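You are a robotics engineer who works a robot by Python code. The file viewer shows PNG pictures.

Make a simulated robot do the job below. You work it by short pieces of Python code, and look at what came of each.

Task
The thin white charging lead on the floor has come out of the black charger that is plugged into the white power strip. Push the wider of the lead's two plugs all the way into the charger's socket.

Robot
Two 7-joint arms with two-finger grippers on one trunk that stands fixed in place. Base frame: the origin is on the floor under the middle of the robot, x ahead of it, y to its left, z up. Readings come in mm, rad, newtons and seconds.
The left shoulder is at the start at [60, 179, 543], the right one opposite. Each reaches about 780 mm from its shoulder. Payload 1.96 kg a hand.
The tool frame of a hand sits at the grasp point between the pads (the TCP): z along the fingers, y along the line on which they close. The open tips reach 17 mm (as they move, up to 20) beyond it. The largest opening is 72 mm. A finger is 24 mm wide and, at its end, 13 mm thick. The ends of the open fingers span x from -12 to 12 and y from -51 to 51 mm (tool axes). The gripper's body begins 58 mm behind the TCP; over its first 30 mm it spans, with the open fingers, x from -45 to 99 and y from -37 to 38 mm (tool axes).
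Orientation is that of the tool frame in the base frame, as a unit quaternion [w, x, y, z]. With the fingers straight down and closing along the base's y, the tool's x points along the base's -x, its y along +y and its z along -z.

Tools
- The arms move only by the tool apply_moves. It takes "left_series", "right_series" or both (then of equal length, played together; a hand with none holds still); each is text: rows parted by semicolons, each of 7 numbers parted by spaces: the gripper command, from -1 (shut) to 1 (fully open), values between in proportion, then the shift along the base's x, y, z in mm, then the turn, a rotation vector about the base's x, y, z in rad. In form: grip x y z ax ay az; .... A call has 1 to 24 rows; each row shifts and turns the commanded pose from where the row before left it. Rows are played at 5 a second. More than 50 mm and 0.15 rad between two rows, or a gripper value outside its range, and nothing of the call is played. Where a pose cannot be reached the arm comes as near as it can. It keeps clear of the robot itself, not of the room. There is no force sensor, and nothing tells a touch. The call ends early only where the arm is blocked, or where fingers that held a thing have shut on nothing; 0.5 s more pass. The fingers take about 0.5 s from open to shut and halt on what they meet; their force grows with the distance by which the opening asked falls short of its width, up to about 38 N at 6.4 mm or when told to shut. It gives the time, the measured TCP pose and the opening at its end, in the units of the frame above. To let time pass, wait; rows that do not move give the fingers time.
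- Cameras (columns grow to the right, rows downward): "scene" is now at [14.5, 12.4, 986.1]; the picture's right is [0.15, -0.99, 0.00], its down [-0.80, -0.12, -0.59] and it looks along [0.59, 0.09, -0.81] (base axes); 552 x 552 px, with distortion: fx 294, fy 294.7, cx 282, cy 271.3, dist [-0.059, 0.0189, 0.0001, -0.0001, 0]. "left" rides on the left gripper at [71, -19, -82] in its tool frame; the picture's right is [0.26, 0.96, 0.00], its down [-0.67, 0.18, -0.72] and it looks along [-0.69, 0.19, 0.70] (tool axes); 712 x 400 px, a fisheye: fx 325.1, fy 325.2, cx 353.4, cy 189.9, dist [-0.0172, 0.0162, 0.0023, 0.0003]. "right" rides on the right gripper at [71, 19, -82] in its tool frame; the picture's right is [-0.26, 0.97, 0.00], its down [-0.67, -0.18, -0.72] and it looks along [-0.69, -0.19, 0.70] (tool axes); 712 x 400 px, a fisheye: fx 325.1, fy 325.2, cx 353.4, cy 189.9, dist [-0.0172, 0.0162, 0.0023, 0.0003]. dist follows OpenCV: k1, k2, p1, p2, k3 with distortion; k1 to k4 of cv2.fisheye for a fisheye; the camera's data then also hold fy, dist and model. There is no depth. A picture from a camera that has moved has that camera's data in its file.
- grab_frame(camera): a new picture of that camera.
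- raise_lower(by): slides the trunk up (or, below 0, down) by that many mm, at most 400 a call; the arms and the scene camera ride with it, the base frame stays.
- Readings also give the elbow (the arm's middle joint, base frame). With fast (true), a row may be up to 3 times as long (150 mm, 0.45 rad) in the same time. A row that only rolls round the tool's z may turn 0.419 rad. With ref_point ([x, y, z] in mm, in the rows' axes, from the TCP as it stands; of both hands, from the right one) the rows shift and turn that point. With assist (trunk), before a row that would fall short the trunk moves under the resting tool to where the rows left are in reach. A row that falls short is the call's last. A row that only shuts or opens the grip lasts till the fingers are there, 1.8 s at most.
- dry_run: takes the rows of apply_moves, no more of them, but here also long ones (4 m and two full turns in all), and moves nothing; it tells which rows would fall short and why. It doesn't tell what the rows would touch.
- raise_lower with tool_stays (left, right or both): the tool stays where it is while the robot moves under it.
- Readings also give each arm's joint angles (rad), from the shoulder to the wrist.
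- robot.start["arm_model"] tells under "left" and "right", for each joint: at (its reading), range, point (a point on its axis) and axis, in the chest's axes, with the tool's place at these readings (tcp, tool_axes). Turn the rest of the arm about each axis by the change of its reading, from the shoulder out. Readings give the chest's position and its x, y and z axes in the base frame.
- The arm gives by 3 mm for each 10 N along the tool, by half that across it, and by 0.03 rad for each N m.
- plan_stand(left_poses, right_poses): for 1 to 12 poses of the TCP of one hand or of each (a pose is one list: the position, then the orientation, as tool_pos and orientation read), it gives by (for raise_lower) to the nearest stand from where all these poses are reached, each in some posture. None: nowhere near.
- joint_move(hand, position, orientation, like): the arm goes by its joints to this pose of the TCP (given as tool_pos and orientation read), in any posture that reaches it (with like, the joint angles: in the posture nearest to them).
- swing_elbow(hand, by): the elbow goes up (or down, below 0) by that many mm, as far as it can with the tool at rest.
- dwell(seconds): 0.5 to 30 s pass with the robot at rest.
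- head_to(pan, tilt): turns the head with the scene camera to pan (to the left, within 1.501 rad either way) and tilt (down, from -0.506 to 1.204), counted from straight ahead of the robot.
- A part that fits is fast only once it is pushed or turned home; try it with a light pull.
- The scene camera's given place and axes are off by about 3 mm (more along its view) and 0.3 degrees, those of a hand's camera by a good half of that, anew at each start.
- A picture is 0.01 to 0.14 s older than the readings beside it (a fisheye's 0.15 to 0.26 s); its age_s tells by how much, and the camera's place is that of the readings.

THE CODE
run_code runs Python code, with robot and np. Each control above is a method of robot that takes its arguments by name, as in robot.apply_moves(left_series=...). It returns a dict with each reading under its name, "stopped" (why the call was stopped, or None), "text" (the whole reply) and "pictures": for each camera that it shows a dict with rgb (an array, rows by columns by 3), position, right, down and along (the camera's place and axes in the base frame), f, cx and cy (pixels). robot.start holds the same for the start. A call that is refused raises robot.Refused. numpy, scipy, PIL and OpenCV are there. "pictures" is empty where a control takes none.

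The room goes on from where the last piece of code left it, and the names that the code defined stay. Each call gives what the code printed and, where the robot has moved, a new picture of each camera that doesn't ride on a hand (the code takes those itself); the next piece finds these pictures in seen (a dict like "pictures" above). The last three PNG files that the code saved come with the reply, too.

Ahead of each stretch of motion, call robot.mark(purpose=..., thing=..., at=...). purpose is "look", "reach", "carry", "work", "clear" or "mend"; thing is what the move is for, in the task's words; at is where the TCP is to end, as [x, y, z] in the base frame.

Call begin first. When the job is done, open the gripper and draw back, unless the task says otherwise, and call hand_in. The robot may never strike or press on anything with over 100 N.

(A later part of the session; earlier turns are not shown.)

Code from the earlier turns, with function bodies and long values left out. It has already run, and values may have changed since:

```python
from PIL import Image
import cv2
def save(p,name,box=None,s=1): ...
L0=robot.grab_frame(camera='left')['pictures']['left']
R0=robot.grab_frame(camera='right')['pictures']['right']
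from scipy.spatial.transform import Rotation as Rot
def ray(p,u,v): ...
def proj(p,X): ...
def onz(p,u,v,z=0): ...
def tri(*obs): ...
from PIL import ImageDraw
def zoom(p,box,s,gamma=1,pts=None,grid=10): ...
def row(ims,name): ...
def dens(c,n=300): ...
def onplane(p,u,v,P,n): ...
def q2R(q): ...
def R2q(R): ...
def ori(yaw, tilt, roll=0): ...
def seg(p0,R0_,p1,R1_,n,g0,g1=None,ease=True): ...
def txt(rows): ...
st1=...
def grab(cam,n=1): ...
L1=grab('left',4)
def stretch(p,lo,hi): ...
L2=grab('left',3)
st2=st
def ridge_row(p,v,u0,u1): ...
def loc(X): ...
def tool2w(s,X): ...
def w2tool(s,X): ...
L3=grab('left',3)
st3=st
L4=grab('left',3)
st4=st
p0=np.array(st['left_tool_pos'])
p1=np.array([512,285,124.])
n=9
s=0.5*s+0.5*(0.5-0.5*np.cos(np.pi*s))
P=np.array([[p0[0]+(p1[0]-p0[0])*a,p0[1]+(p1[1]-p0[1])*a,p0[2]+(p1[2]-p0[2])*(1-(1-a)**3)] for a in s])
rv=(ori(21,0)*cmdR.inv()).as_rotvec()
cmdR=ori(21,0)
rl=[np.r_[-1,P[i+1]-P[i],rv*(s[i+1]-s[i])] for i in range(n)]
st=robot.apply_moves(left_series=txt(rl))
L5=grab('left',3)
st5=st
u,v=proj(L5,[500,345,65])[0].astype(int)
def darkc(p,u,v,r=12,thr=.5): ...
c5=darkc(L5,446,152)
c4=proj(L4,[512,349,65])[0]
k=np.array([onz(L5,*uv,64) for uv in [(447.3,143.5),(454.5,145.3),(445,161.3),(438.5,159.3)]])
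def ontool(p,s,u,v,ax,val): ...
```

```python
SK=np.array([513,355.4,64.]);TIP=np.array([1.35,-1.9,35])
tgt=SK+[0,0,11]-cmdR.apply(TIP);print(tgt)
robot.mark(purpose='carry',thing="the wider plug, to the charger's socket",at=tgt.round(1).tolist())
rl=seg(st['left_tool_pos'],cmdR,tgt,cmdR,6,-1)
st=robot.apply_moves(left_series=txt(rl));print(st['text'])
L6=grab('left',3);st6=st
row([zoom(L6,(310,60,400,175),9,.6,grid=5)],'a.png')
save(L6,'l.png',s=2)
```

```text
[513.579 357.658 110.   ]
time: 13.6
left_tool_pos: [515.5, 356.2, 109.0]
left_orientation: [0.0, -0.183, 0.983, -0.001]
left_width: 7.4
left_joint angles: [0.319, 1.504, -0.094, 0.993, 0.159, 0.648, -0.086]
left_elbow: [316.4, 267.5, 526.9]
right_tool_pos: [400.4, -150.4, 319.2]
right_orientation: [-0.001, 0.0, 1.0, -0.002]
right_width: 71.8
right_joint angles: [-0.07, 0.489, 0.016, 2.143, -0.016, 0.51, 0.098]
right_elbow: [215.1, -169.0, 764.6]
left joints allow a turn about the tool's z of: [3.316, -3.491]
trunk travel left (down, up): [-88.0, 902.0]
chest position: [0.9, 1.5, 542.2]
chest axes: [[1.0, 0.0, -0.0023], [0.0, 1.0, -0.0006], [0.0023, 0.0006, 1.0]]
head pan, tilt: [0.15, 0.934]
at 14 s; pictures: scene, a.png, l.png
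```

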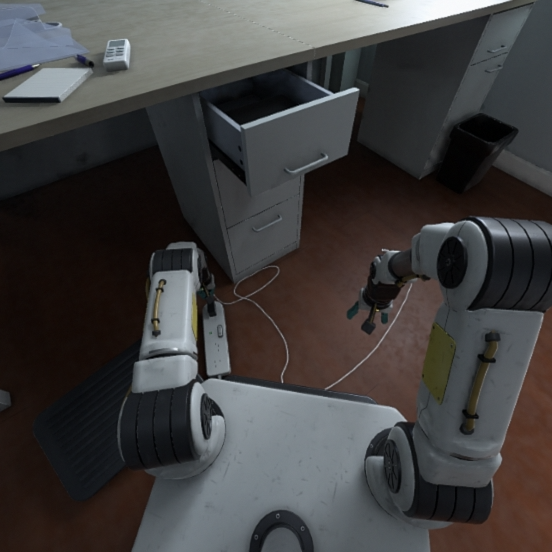

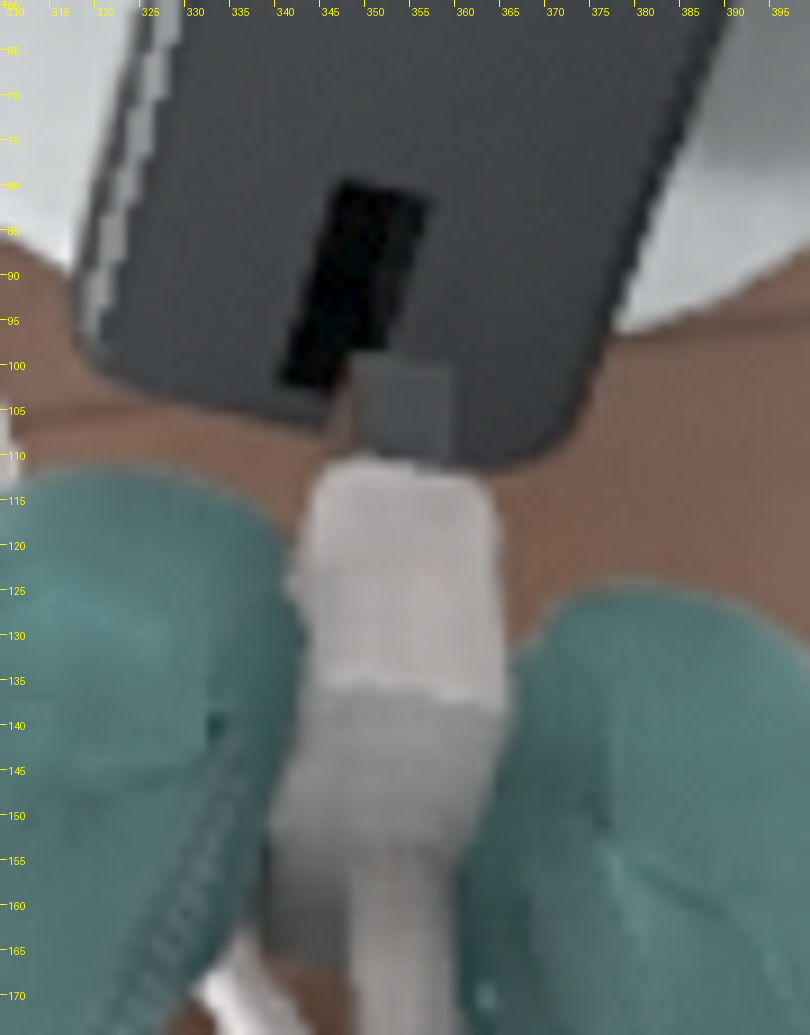

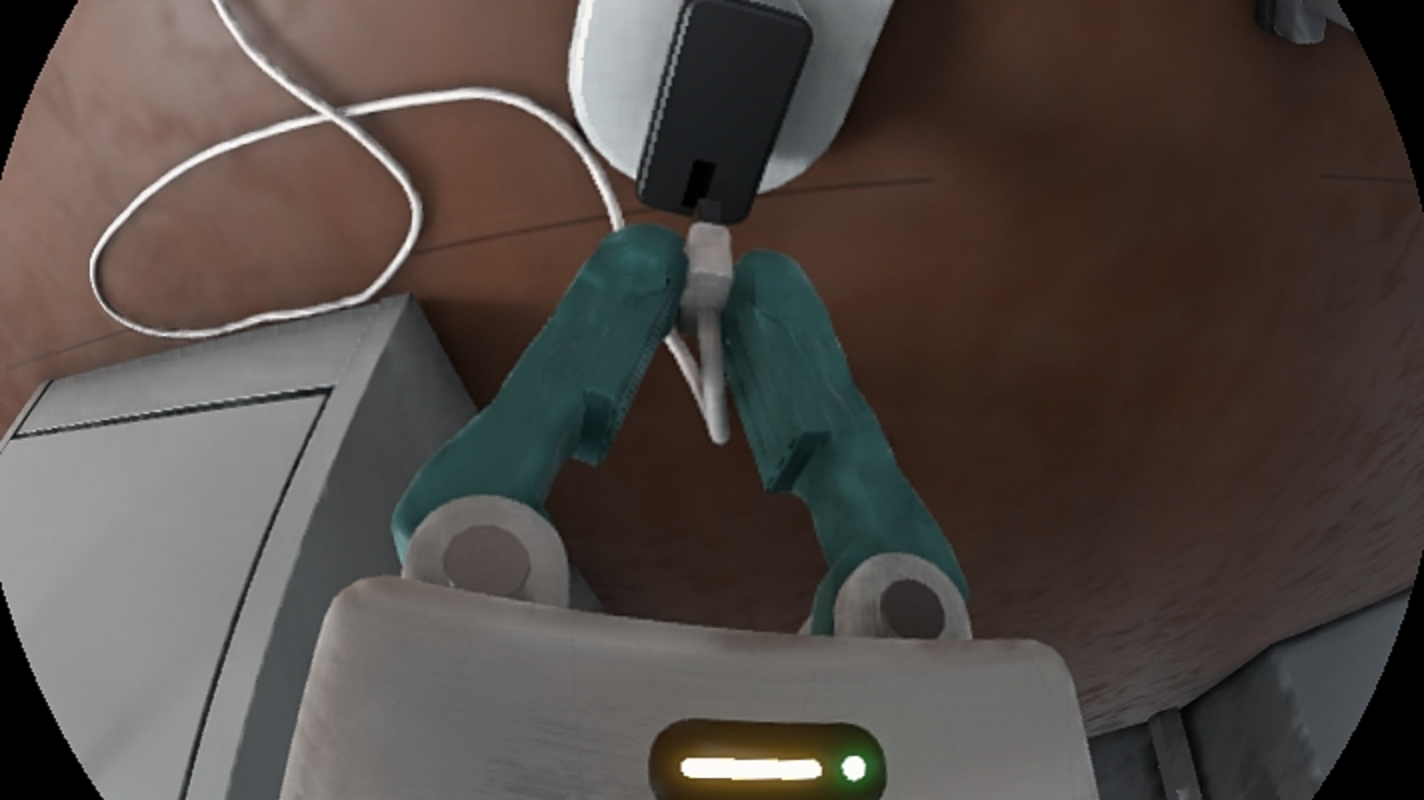

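```python
L6=grab('left',6)
row([zoom(stretch(L6,0,45),(330,70,370,115),22,1,grid=5)],'a.png')
print(tri((L5,447.3,143.5),(L6,347,79)),tri((L5,454.5,145.3),(L6,358,81.3)),tri((L5,438.5,159.3),(L6,340,102)))
for z in (63,64,65):
    k=np.array([onz(L6,*uv,z) for uv in [(347,79),(358,81.3),(340,102)]]);print(z,w2tool(st6,k),(k[1]+k[2])/2)
for a,b in [((389,65),(378,95)),((324,63),(318.3,87))]:
    d=onz(L6,*b,64)-onz(L6,*a,64);print(np.degrees(np.arctan2(d[1],d[0])))
```

```text
(array([504.667, 345.09 ,  71.716]), [0.25, 0.25]) (array([502.973, 349.343,  71.594]), [0.28, 0.28]) (array([515.273, 348.993,  72.074]), [0.37, 0.37])
63 [[10.174 -5.4   46.014]
 [10.319 -0.502 46.005]
 [-2.013 -5.527 46.01 ]] [512.727 351.802  63.   ]
64 [[10.654 -5.506 45.015]
 [10.798 -0.647 45.005]
 [-1.438 -5.633 45.011]] [512.28  351.498  64.   ]
65 [[11.134 -5.613 44.015]
 [11.277 -0.791 44.006]
 [-0.863 -5.738 44.011]] [511.833 351.194  65.   ]
20.961810565337107
21.401467219698468
at 14 s; pictures: a.png
```

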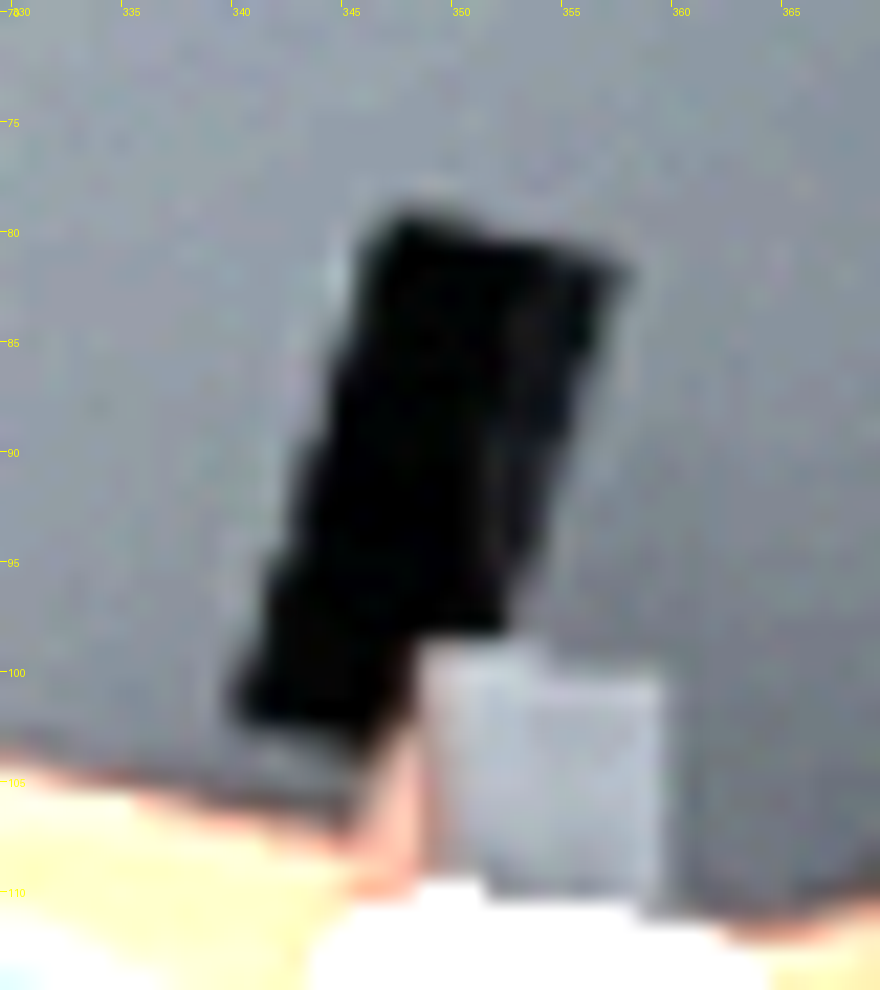

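```python
R6=grab('right',6);S6=grab('scene',4)
u,v=proj(R6,[512,352,70])[0].astype(int);print(u,v)
us,vs=proj(S6,[512,352,70])[0].astype(int)
row([zoom(R6,(652,10,712,80),12,.6,grid=5),zoom(S6,(us-25,vs-35,us+25,vs+35),12,.6,grid=5)],'a.png')
for P_ in (L1,L2,L3,L4):
    c=proj(P_,[512.5,353,64])[0]
    print(c)
row([zoom(stretch(P_,0,110),tuple(np.r_[proj(P_,[512.5,353,64])[0].astype(int)-20,proj(P_,[512.5,353,64])[0].astype(int)+20]),9,1,pts=proj(P_,[[512.5,353,64],[512.5,353,70]]),grid=10) for P_ in (L1,L2,L3,L4)],'b.png')
```

```text
696 56
[538.748 301.696]
[563.513 332.503]
[564.578 357.965]
[552.669 313.528]
at 14 s; pictures: a.png, b.png
```

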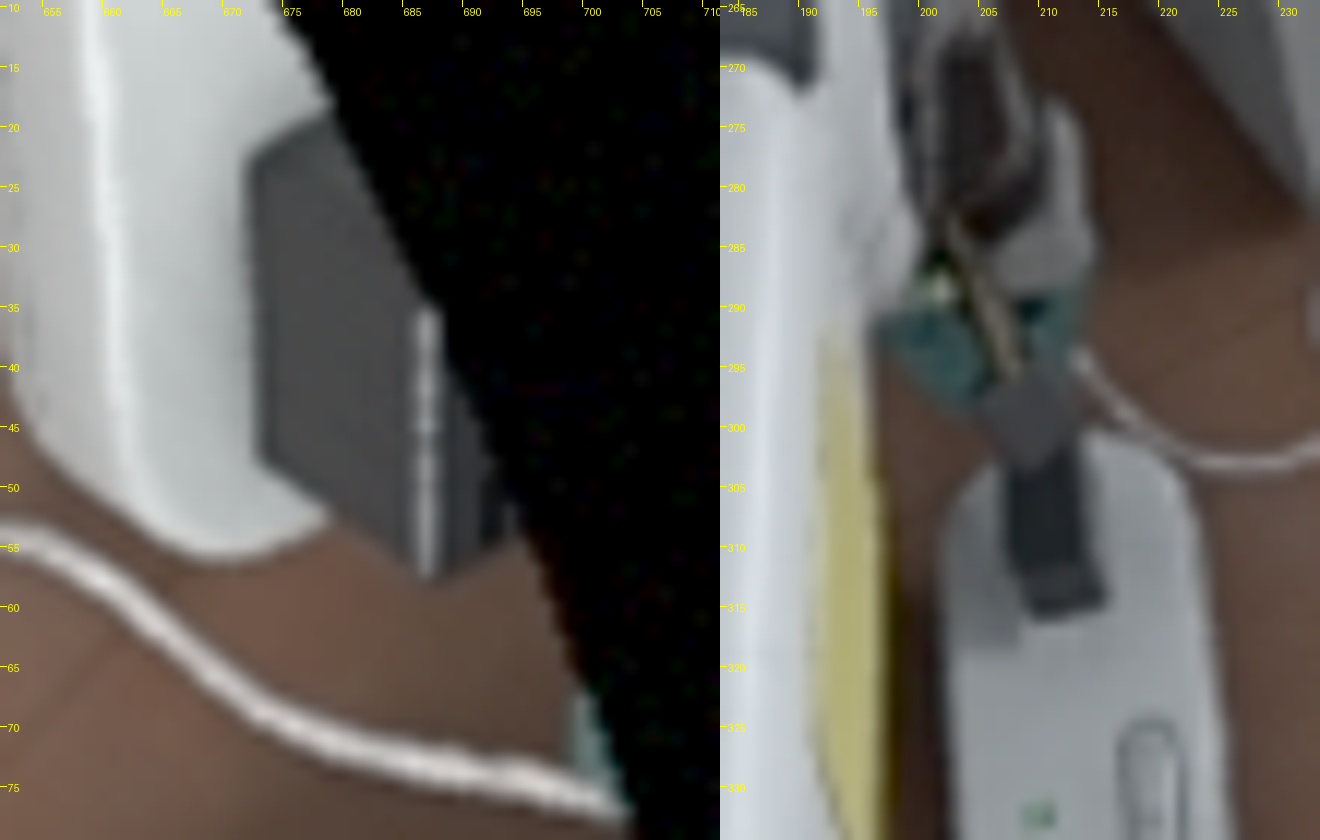

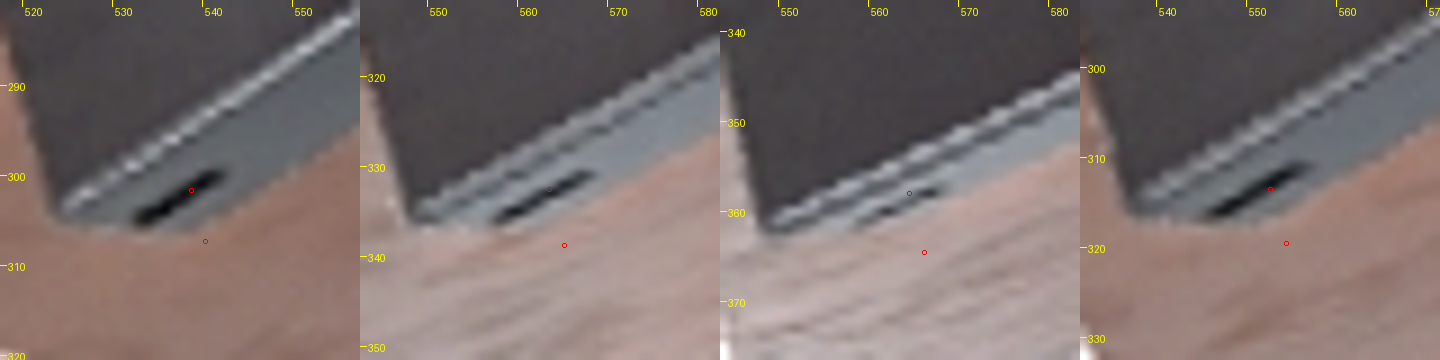

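```python
def mv(dt,n=3,g=-1):
    global st
    rl=seg([0,0,0],cmdR,cmdR.apply(dt),cmdR,n,g)
    st=robot.apply_moves(left_series=txt(rl))
    print(st['stopped'],st['left_tool_pos'],st['left_orientation'],st['left_width'],st['left_joint angles'])
    return grab('left',4),st
robot.mark(purpose='carry',thing="the wider plug, to the charger's socket",at=[513,354,101.5])
L7,st7=mv([2.9,-1.1,7.3],4)
row([zoom(stretch(L7,0,70),(325,75,380,135),16,1,grid=5)],'a.png')
```

```text
None [513.4, 354.0, 101.9] [0.0, -0.183, 0.983, -0.001] 7.4 [0.316, 1.52, -0.094, 0.99, 0.161, 0.634, -0.082]
at 15 s; pictures: scene, a.png
```

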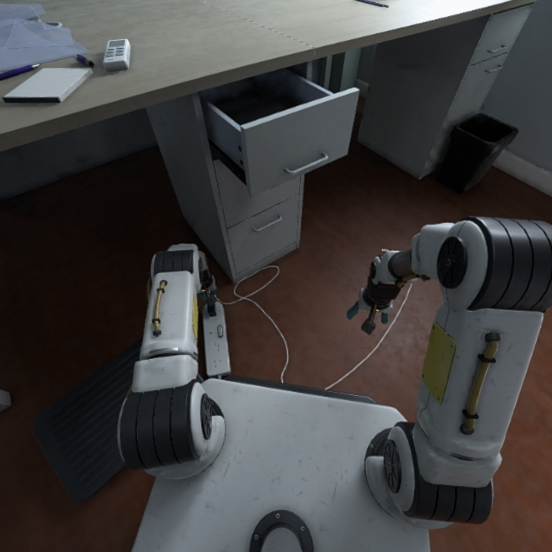

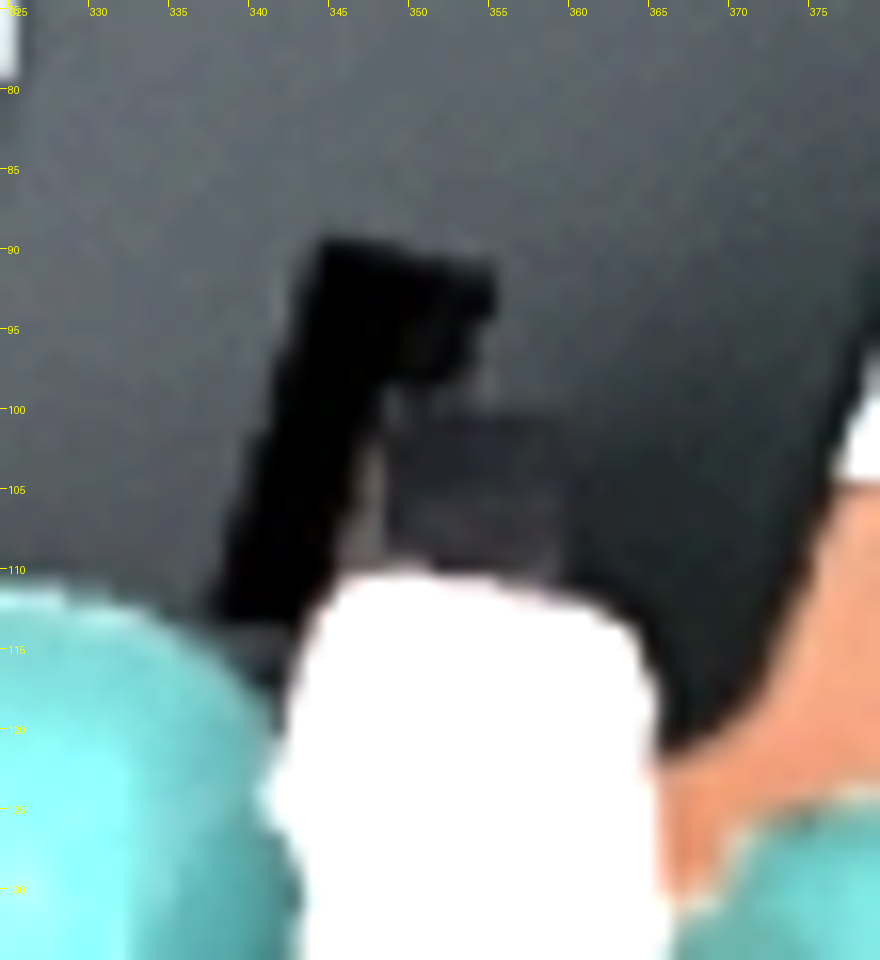

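```python
print([ontool(L7,st7,*uv,2,37.7) for uv in [(344.2,89),(355.8,91.2),(337.3,112.8)]])
print([ontool(L7,st7,*uv,2,34.3) for uv in [(348.7,98.3),(359.8,100.4)]])
M=robot.start['arm_model']['left']
def fk(s):
    q=np.array(s['left_joint angles'])-M['at'];X=np.array(M['tcp'],float);R=Rot.identity()
    for i in range(6,-1,-1):
        a=np.array(M['axis'][i]);r=Rot.from_rotvec(a/np.linalg.norm(a)*q[i]);P=np.array(M['point'][i]);X=r.apply(X-P)+P;R=r*R
    A=np.array(s['chest axes']).T
    return A@X+s['chest position'],np.degrees(R.as_rotvec())
for s_ in (st1,st2,st3,st4,st5,st6,st7): print(fk(s_),s_['left_tool_pos'])
print(L6['position'],L7['position'],w2tool(st6,L6['position']),w2tool(st7,L7['position']),w2tool(st4,L4['position']),w2tool(st5,L5['position']))
```

```text
[array([10.096, -6.402, 37.7  ]), array([10.312, -1.64 , 37.7  ]), array([-1.766, -6.416, 37.7  ])]
[array([ 8.216, -3.999, 34.3  ]), array([ 8.425,  0.512, 34.3  ])]
(array([497.152, 103.565,  86.652]), array([-0.236, -0.106, 27.99 ])) [497.8, 101.9, 87.0]
(array([513.559, 109.387,  47.644]), array([-0.074, -0.117, 28.001])) [514.6, 107.9, 46.6]
(array([514.311, 111.154,  23.871]), array([ 0.045,  0.007, 29.474])) [515.3, 111.8, 23.2]
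(array([514.286, 111.874,  66.607]), array([ 0.117,  0.039, 29.46 ])) [515.9, 110.5, 65.9]
(array([510.138, 286.141, 127.197]), array([-0.207, -0.277, 20.922])) [508.8, 286.9, 125.9]
(array([514.954, 357.086, 109.91 ]), array([-0.156, -0.186, 20.964])) [515.5, 356.2, 109.0]
(array([512.523, 354.837, 102.779]), array([-0.109, -0.238, 21.098])) [513.4, 354.0, 101.9]
[455.3 312.7 191.5] [453.8 311.1 181. ] [ 71.851 -19.085 -82.436] [ 71.074 -18.734 -79.037] [ 71.921 -19.723 -82.321] [ 69.461 -20.113 -82.035]
at 15 s; pictures: none, as the robot has not moved
```

```python
prs=[(L0,robot.start),(L1,st1),(L2,st2),(L3,st3),(L4,st4),(L5,st5),(L6,st6),(L7,st7)]
Rc=Rot.concatenate([q2R(s_['left_orientation']).inv()*Rot.from_matrix(np.array([p['right'],p['down'],p['along']]).T) for p,s_ in prs]).mean()
print(Rc.as_matrix().T,np.mean([w2tool(s_,p['position']) for p,s_ in prs],0))
CT=dict(L7);CT['position']=np.array([71,-19,-82.]);CT['right'],CT['down'],CT['along']=Rc.as_matrix().T
R_at=Rot.from_matrix(np.array(M['tool_axes']).T)
def camfk(p,s_):
    X,rv=fk(s_);R=Rot.from_matrix(np.array(s_['chest axes']).T)*Rot.from_rotvec(np.radians(rv))*R_at
    c=dict(p);c['position']=X+R.apply(CT['position']);c['right'],c['down'],c['along']=(R*Rc).as_matrix().T;return c
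F=[camfk(*a) for a in prs]
for f_,(p,s_) in zip(F,prs): print(f_['position']-p['position'],np.degrees(np.cross(f_['along'],p['along'])))
print(tri((F[5],447.3,143.5),(F[6],347,79),(F[7],344.2,89)))
for i,uv in ((1,(537.3,302.5)),(2,(563,333.7)),(3,(563.5,359.3)),(4,(551,313.5))):
    print(i,tri((F[i],*uv),(F[6],349,91.7)))
print('plug top',tri((F[0],106,66),(F[1],341,104.3),(F[2],353,121),(F[3],351,152.5)))
for zt,zb,zs in((8.5,23.5,35.5),):
    print('top',[onz(CT,*uv,zt) for uv in [(344.5,134),(366.5,138),(335.5,164),(351,152.5)]])
    print('bot',[onz(CT,*uv,zb) for uv in [(344.5,110),(365,113)]])
    print('tip',[onz(CT,*uv,zs) for uv in [(348.7,98.3),(359.8,100.4)]])
print('slot6',[onz(CT,*uv,45) for uv in [(347,79),(358,81.3),(340,102)]])
print('slot7',[onz(CT,*uv,37.8) for uv in [(344.2,89),(355.8,91.2),(337.3,112.8)]])
```

```text
[[ 0.261  0.965  0.001]
 [-0.674  0.183 -0.716]
 [-0.691  0.187  0.699]] [ 71.111 -19.097 -81.673]
[-1.59  -1.673  1.602] [0.024 0.045 0.036]
[-1.36   1.881 -0.426] [-0.065  0.108  0.027]
[-0.503  1.268  0.354] [-0.147  0.195  0.027]
[-1.227 -0.354  0.341] [-0.049  0.118  0.05 ]
[-1.287  2.392  0.271] [-0.059  0.078  0.014]
[-0.965 -0.252  0.931] [-0.056  0.252  0.106]
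[-0.077  1.217  0.231] [-0.061  0.127  0.026]
[-0.968  0.349  3.513] [-0.169  0.043 -0.115]
(array([504.386, 345.24 ,  72.112]), [0.68, 1.11, 1.48])
1 (array([512.546, 352.678,  65.11 ]), [0.43, 0.43])
2 (array([512.22 , 352.277,  66.442]), [0.68, 0.68])
3 (array([512.318, 352.631,  65.217]), [0.26, 0.26])
4 (array([512.376, 352.787,  64.727]), [0.11, 0.11])
plug top (array([510.921, 107.694,  21.449]), [2.1, 0.63, 1.28, 0.56])
top [array([ 7.099, -4.919,  8.5  ]), array([7.434, 2.83 , 8.5  ]), array([-7.019, -4.799,  8.5  ]), array([-0.238, -0.67 ,  8.5  ])]
bot [array([ 7.457, -5.356, 23.5  ]), array([ 8.19 ,  2.496, 23.5  ])]
tip [array([ 6.22 , -3.546, 35.5  ]), array([ 6.443,  1.126, 35.5  ])]
slot6 [array([10.163, -5.455, 45.   ]), array([10.308, -0.614, 45.   ]), array([-1.878, -5.57 , 45.   ])]
slot7 [array([ 8.804, -6.165, 37.8  ]), array([ 9.031, -1.284, 37.8  ]), array([-3.337, -6.161, 37.8  ])]
at 15 s; pictures: none, as the robot has not moved
```

```python
from scipy.optimize import least_squares
def gray(p): return (255*(cv2.cvtColor(p['rgb'],cv2.COLOR_RGB2GRAY)/255.)**.6).astype(np.uint8)
def topview(p,z,x0=-12,x1=55,y0=-22,y1=16,s=10):
    xs=np.arange(x1,x0,-1/s);ys=np.arange(y0,y1,1/s);Y,X=np.meshgrid(ys,xs)
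    uv=proj(CT,np.c_[X.ravel(),Y.ravel(),np.full(X.size,z)]).astype(np.float32)
    im=cv2.remap(p['rgb'],uv[:,0].reshape(X.shape),uv[:,1].reshape(X.shape),cv2.INTER_CUBIC)
    im=Image.fromarray((255*(im/255.)**.5).astype(np.uint8));d=ImageDraw.Draw(im)
    for x in range(-10,55,5): d.line([0,(x1-x)*s,8,(x1-x)*s],fill='red');d.text((10,(x1-x)*s-4),str(x),fill='red')
    for y in range(-20,16,5): d.line([(y-y0)*s,0,(y-y0)*s,8],fill='red');d.text(((y-y0)*s,10),str(y),fill='red')
    return im
L7b=grab('left',4);print(L7b['position'],np.abs(L7b['rgb'].astype(int)-L7['rgb']).mean())
row([topview(L6,45),topview(L7,37.8),topview(L7b,37.8)],'a.png')
mask=np.zeros((400,712),np.uint8);cv2.circle(mask,(353,190),335,255,-1)
cv2.fillPoly(mask,[np.array([(285,100),(345,92),(370,92),(420,115),(500,305),(560,305),(570,400),(130,400),(150,280),(185,245)])],0)
def match(a,b):
    ga,gb=gray(a),gray(b);p=cv2.goodFeaturesToTrack(ga,300,0.01,6,mask=mask,blockSize=7)
    q,s1,_=cv2.calcOpticalFlowPyrLK(ga,gb,p,None,winSize=(15,15),maxLevel=2);pb,s2,_=cv2.calcOpticalFlowPyrLK(gb,ga,q,None,winSize=(15,15),maxLevel=2)
    ok=(np.linalg.norm(pb-p,axis=2).ravel()<.3)&(s1.ravel()>0);return p[ok,0],q[ok,0]
pa,pb=match(L6,L7)
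im=Image.fromarray(L6['rgb']).resize((1424,800));d=ImageDraw.Draw(im)
for i,(a,b) in enumerate(zip(pa,pb)): d.line([*(a*2),*(b*2)],fill='yellow');d.text(tuple(a*2),str(i),fill='cyan')
im.save('b.png')
```

```text
[453.8 311.1 181. ] 0.4313834269662921
at 15 s; pictures: a.png, b.png
```

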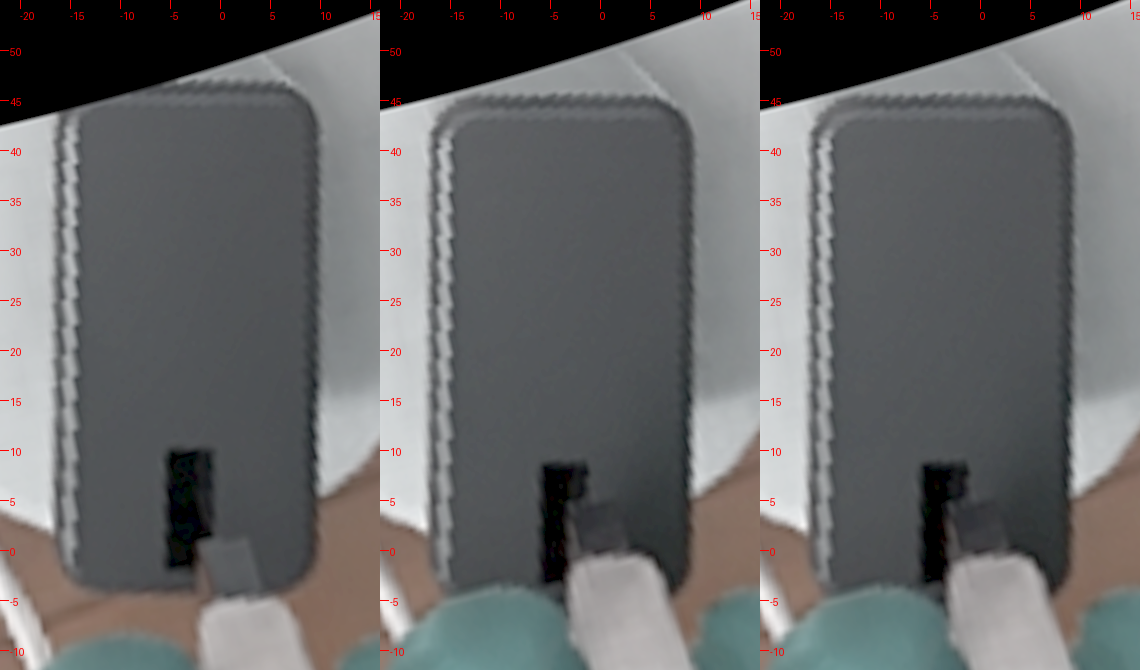

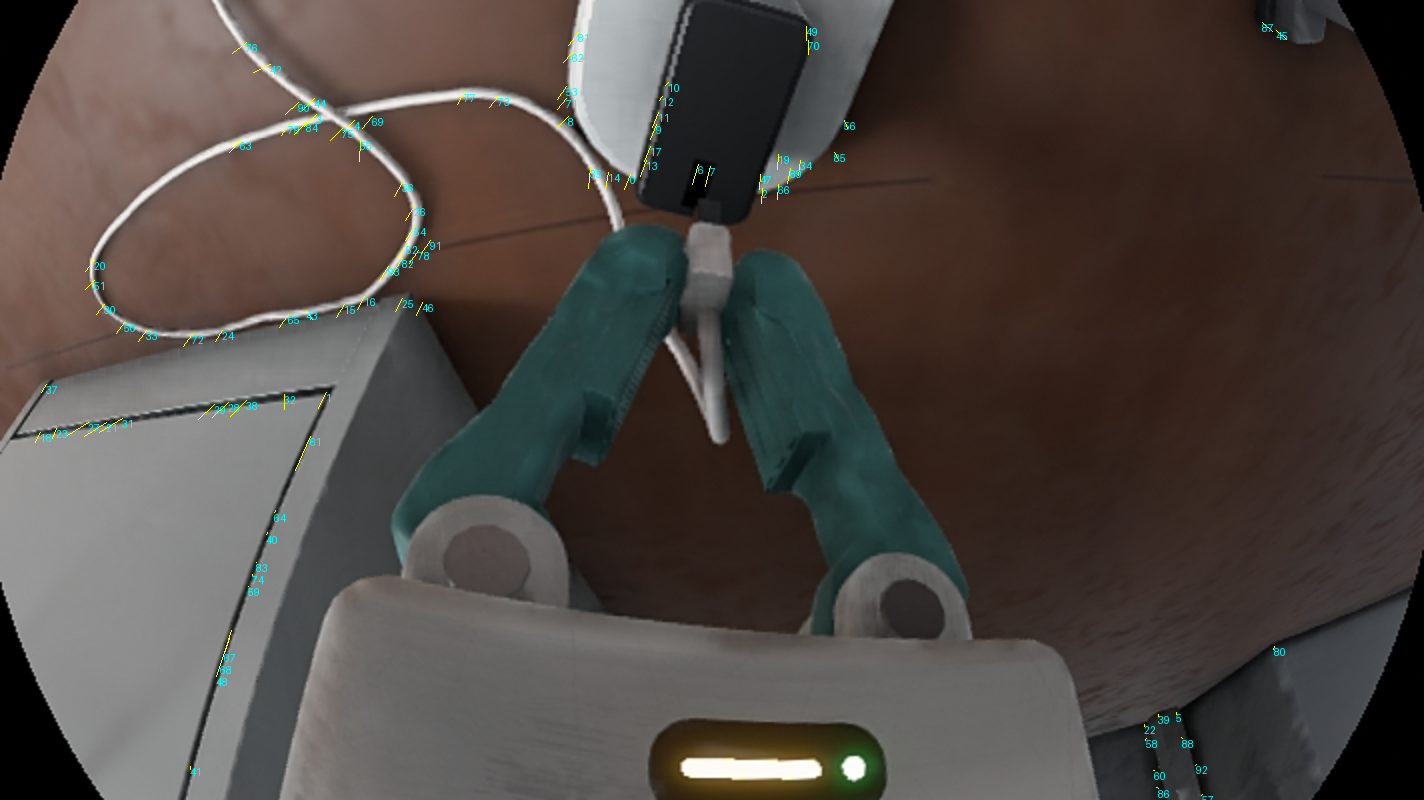

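```python
L8,st8=mv([2.2,-2.3,0.6],3)
row([zoom(stretch(L8,0,70),(325,75,380,135),16,1,grid=5),topview(L8,37.2)],'a.png')
```

```text
None [511.7, 350.7, 101.1] [0.0, -0.183, 0.983, -0.001] 7.4 [0.311, 1.513, -0.093, 1.009, 0.161, 0.623, -0.08]
at 16 s; pictures: scene, a.png
```

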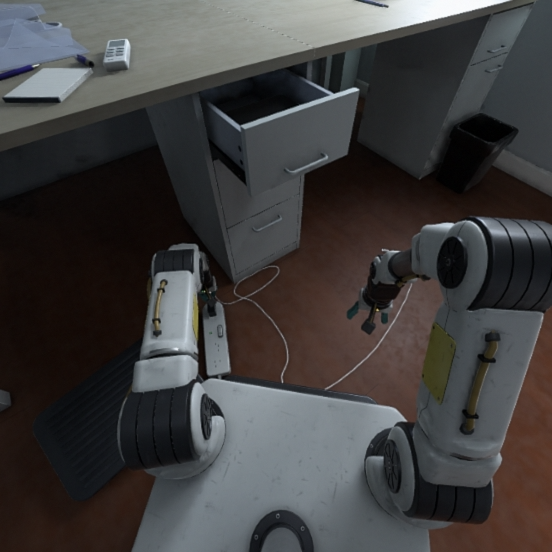

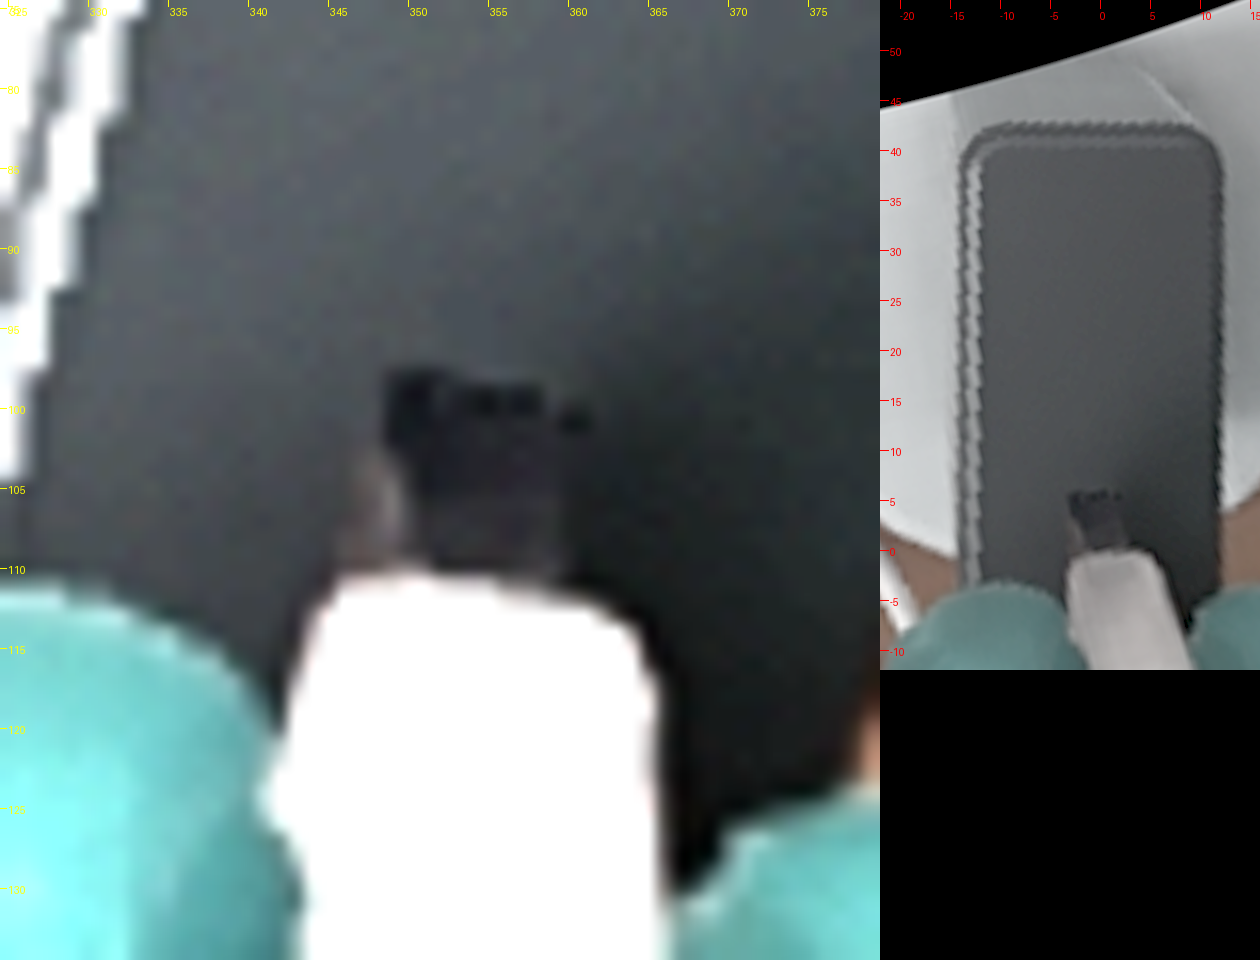

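```python
robot.mark(purpose='work',thing="push the wider plug into the charger's socket",at=[512,351,86])
L9,st9=mv([-0.6,0.4,4.0],4)
row([zoom(stretch(L9,0,70),(325,75,380,135),16,1,grid=5),topview(L9,33.2)],'a.png')
row([zoom(L8,(310,60,400,175),7,.6,grid=5),zoom(L9,(310,60,400,175),7,.6,grid=5)],'b.png')
```

```text
None [511.5, 350.6, 96.4] [0.0, -0.183, 0.983, -0.001] 7.4 [0.311, 1.534, -0.093, 0.981, 0.161, 0.628, -0.079]
at 17 s; pictures: scene, a.png, b.png
```

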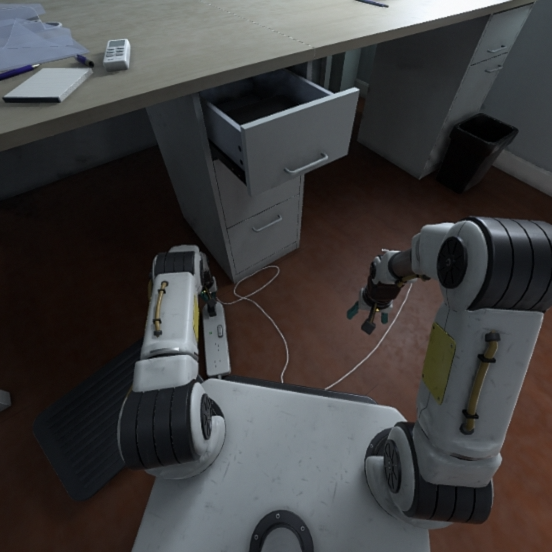

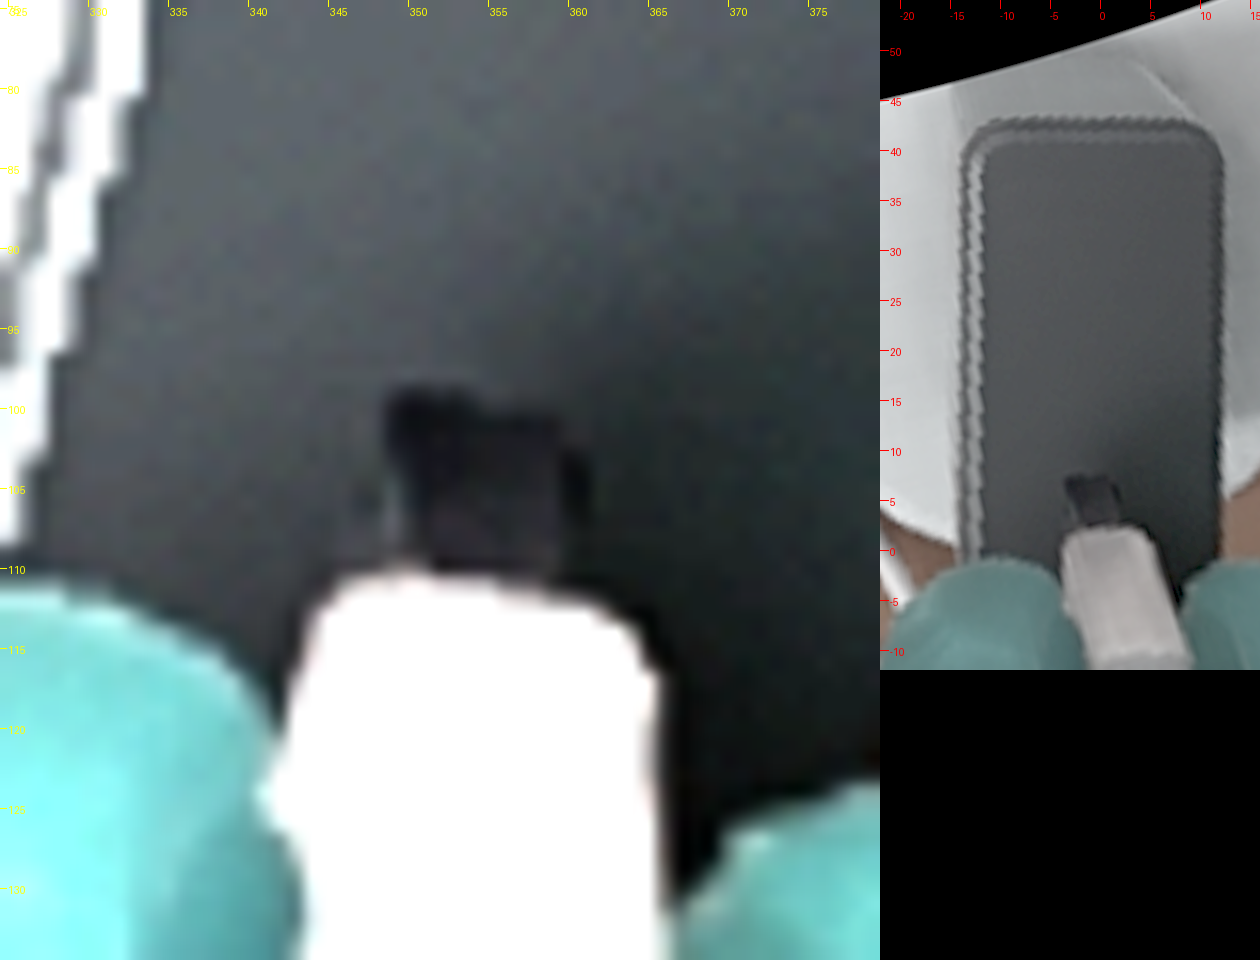

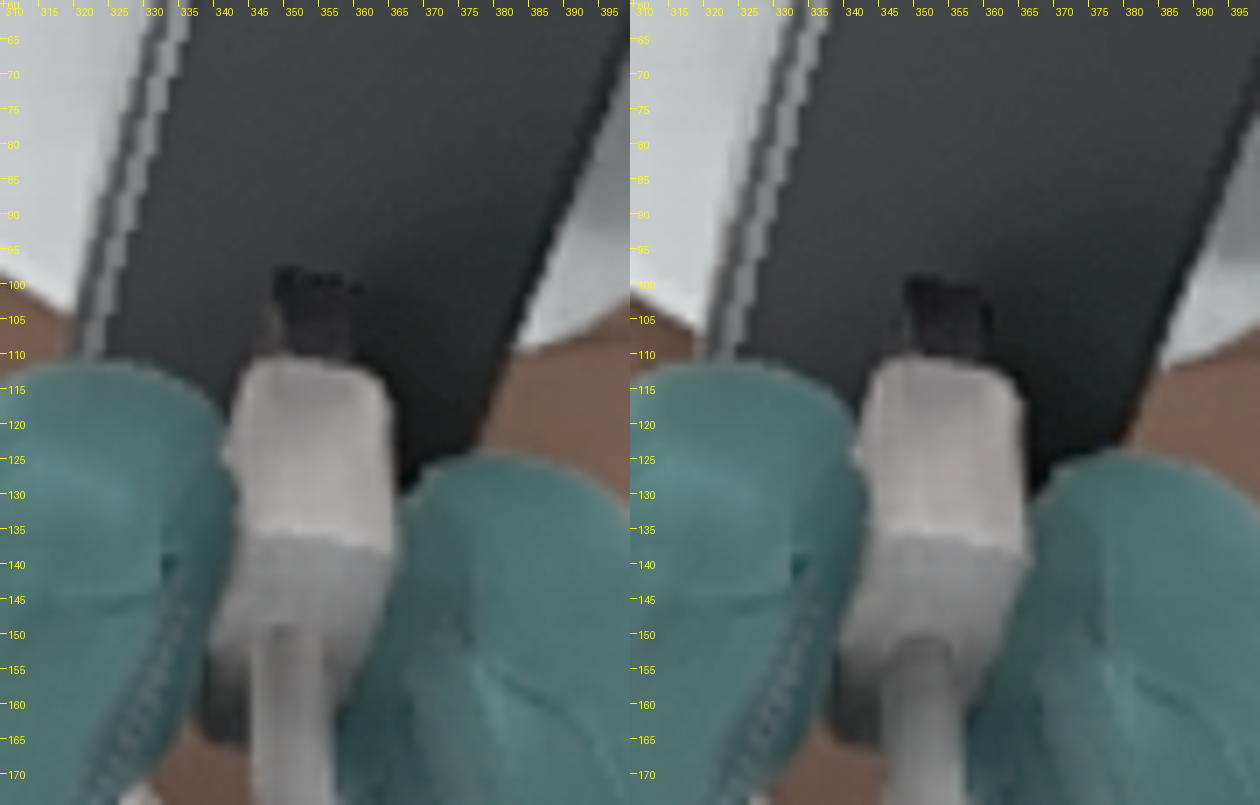

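```python
from scipy.ndimage import map_coordinates,gaussian_filter
xs=np.arange(9,46.2,.3);ys=np.arange(-17.6,10.0,.3);Yg,Xg=np.meshgrid(ys,xs)
sel=((Xg>40)|(Yg<-12)|(Yg>6));PX=np.c_[Xg[sel],Yg[sel]]
def samp(G,dx,dy,z,th=0):
    c,s=np.cos(th),np.sin(th);P_=PX@np.array([[c,s],[-s,c]])
    uv=proj(CT,np.c_[P_[:,0]+dx,P_[:,1]+dy,np.full(len(PX),z)]);return map_coordinates(G,[uv[:,1],uv[:,0]],order=1,mode='nearest'),uv[:,1]>1
def gg(p): return gaussian_filter(np.sqrt(p['rgb'].astype(float).mean(2)),.8)
ref,_=samp(gg(L7),0,0,37.8)
def reg(p,x0):
    G=gg(p)
    def f(x):
        v,ok=samp(G,*x[:4]);return (v*x[4]-ref)*ok
    r=least_squares(f,list(x0)+[0,1],loss='soft_l1',f_scale=.3,x_scale=[1,1,1,.02,.1]);x=r.x
    return 'slot near x %.2f  y %.2f  z %.2f yaw %.2f cost %.0f'%(8.9+x[0],-3.72+x[1],x[2],np.degrees(x[3]),r.cost)
for p,x0 in((L6,(1.3,.7,45)),(L7,(0,0,37.8)),(L8,(-2.8,3,37.2)),(L9,(-2.3,3,34))): print(reg(p,x0))
for s_ in (st7,st8,st9): print(fk(s_))
a=gray(L8);b=gray(L9);Image.fromarray(np.dstack([a,b,b])).resize((1424,800),Image.BICUBIC).save('a.png')
```

```text
slot near x 10.31  y -3.17  z 44.48 yaw -0.08 cost 95
slot near x 8.90  y -3.72  z 37.80 yaw 0.00 cost 0
slot near x 6.22  y -0.85  z 36.80 yaw -0.05 cost 147
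slot near x 6.52  y -0.65  z 33.65 yaw 0.00 cost 155
(array([512.523, 354.837, 102.779]), array([-0.109, -0.238, 21.098]))
(array([510.624, 351.837, 102.13 ]), array([-0.095, -0.177, 21.026]))
(array([512.306, 351.727,  97.886]), array([-0.112, -0.291, 20.934]))
at 17 s; pictures: a.png
```

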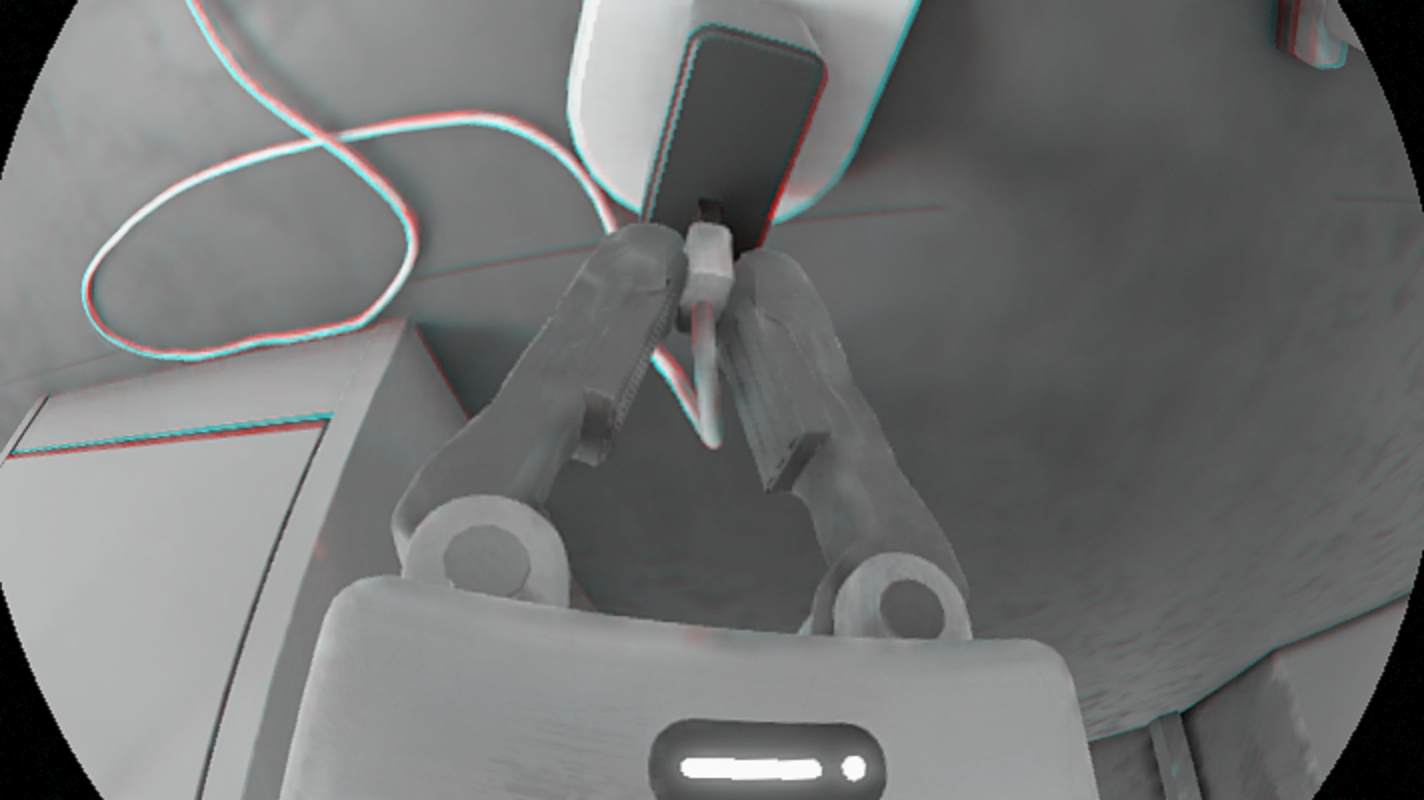

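```python
L10,st10=mv([0,0.3,4.5],4)
print(reg(L10,(-2.3,3,30)),reg(L10,(-2.3,3,33)),fk(st10))
row([zoom(L9,(310,60,400,175),7,.6,grid=5),zoom(L10,(310,60,400,175),7,.6,grid=5)],'b.png')
a=gray(L9);b=gray(L10);Image.fromarray(np.dstack([a,b,b])).resize((1424,800),Image.BICUBIC).save('a.png')
```

```text
None [512.1, 350.9, 93.1] [0.0, -0.183, 0.983, -0.001] 7.4 [0.314, 1.546, -0.093, 0.969, 0.161, 0.628, -0.08]
slot near x 5.85  y -1.91  z 29.73 yaw 0.01 cost 188 slot near x 5.85  y -1.91  z 29.73 yaw 0.01 cost 188 (array([511.559, 352.78 ,  94.627]), array([-0.11 , -0.288, 20.985]))
at 18 s; pictures: scene, b.png, a.png
```

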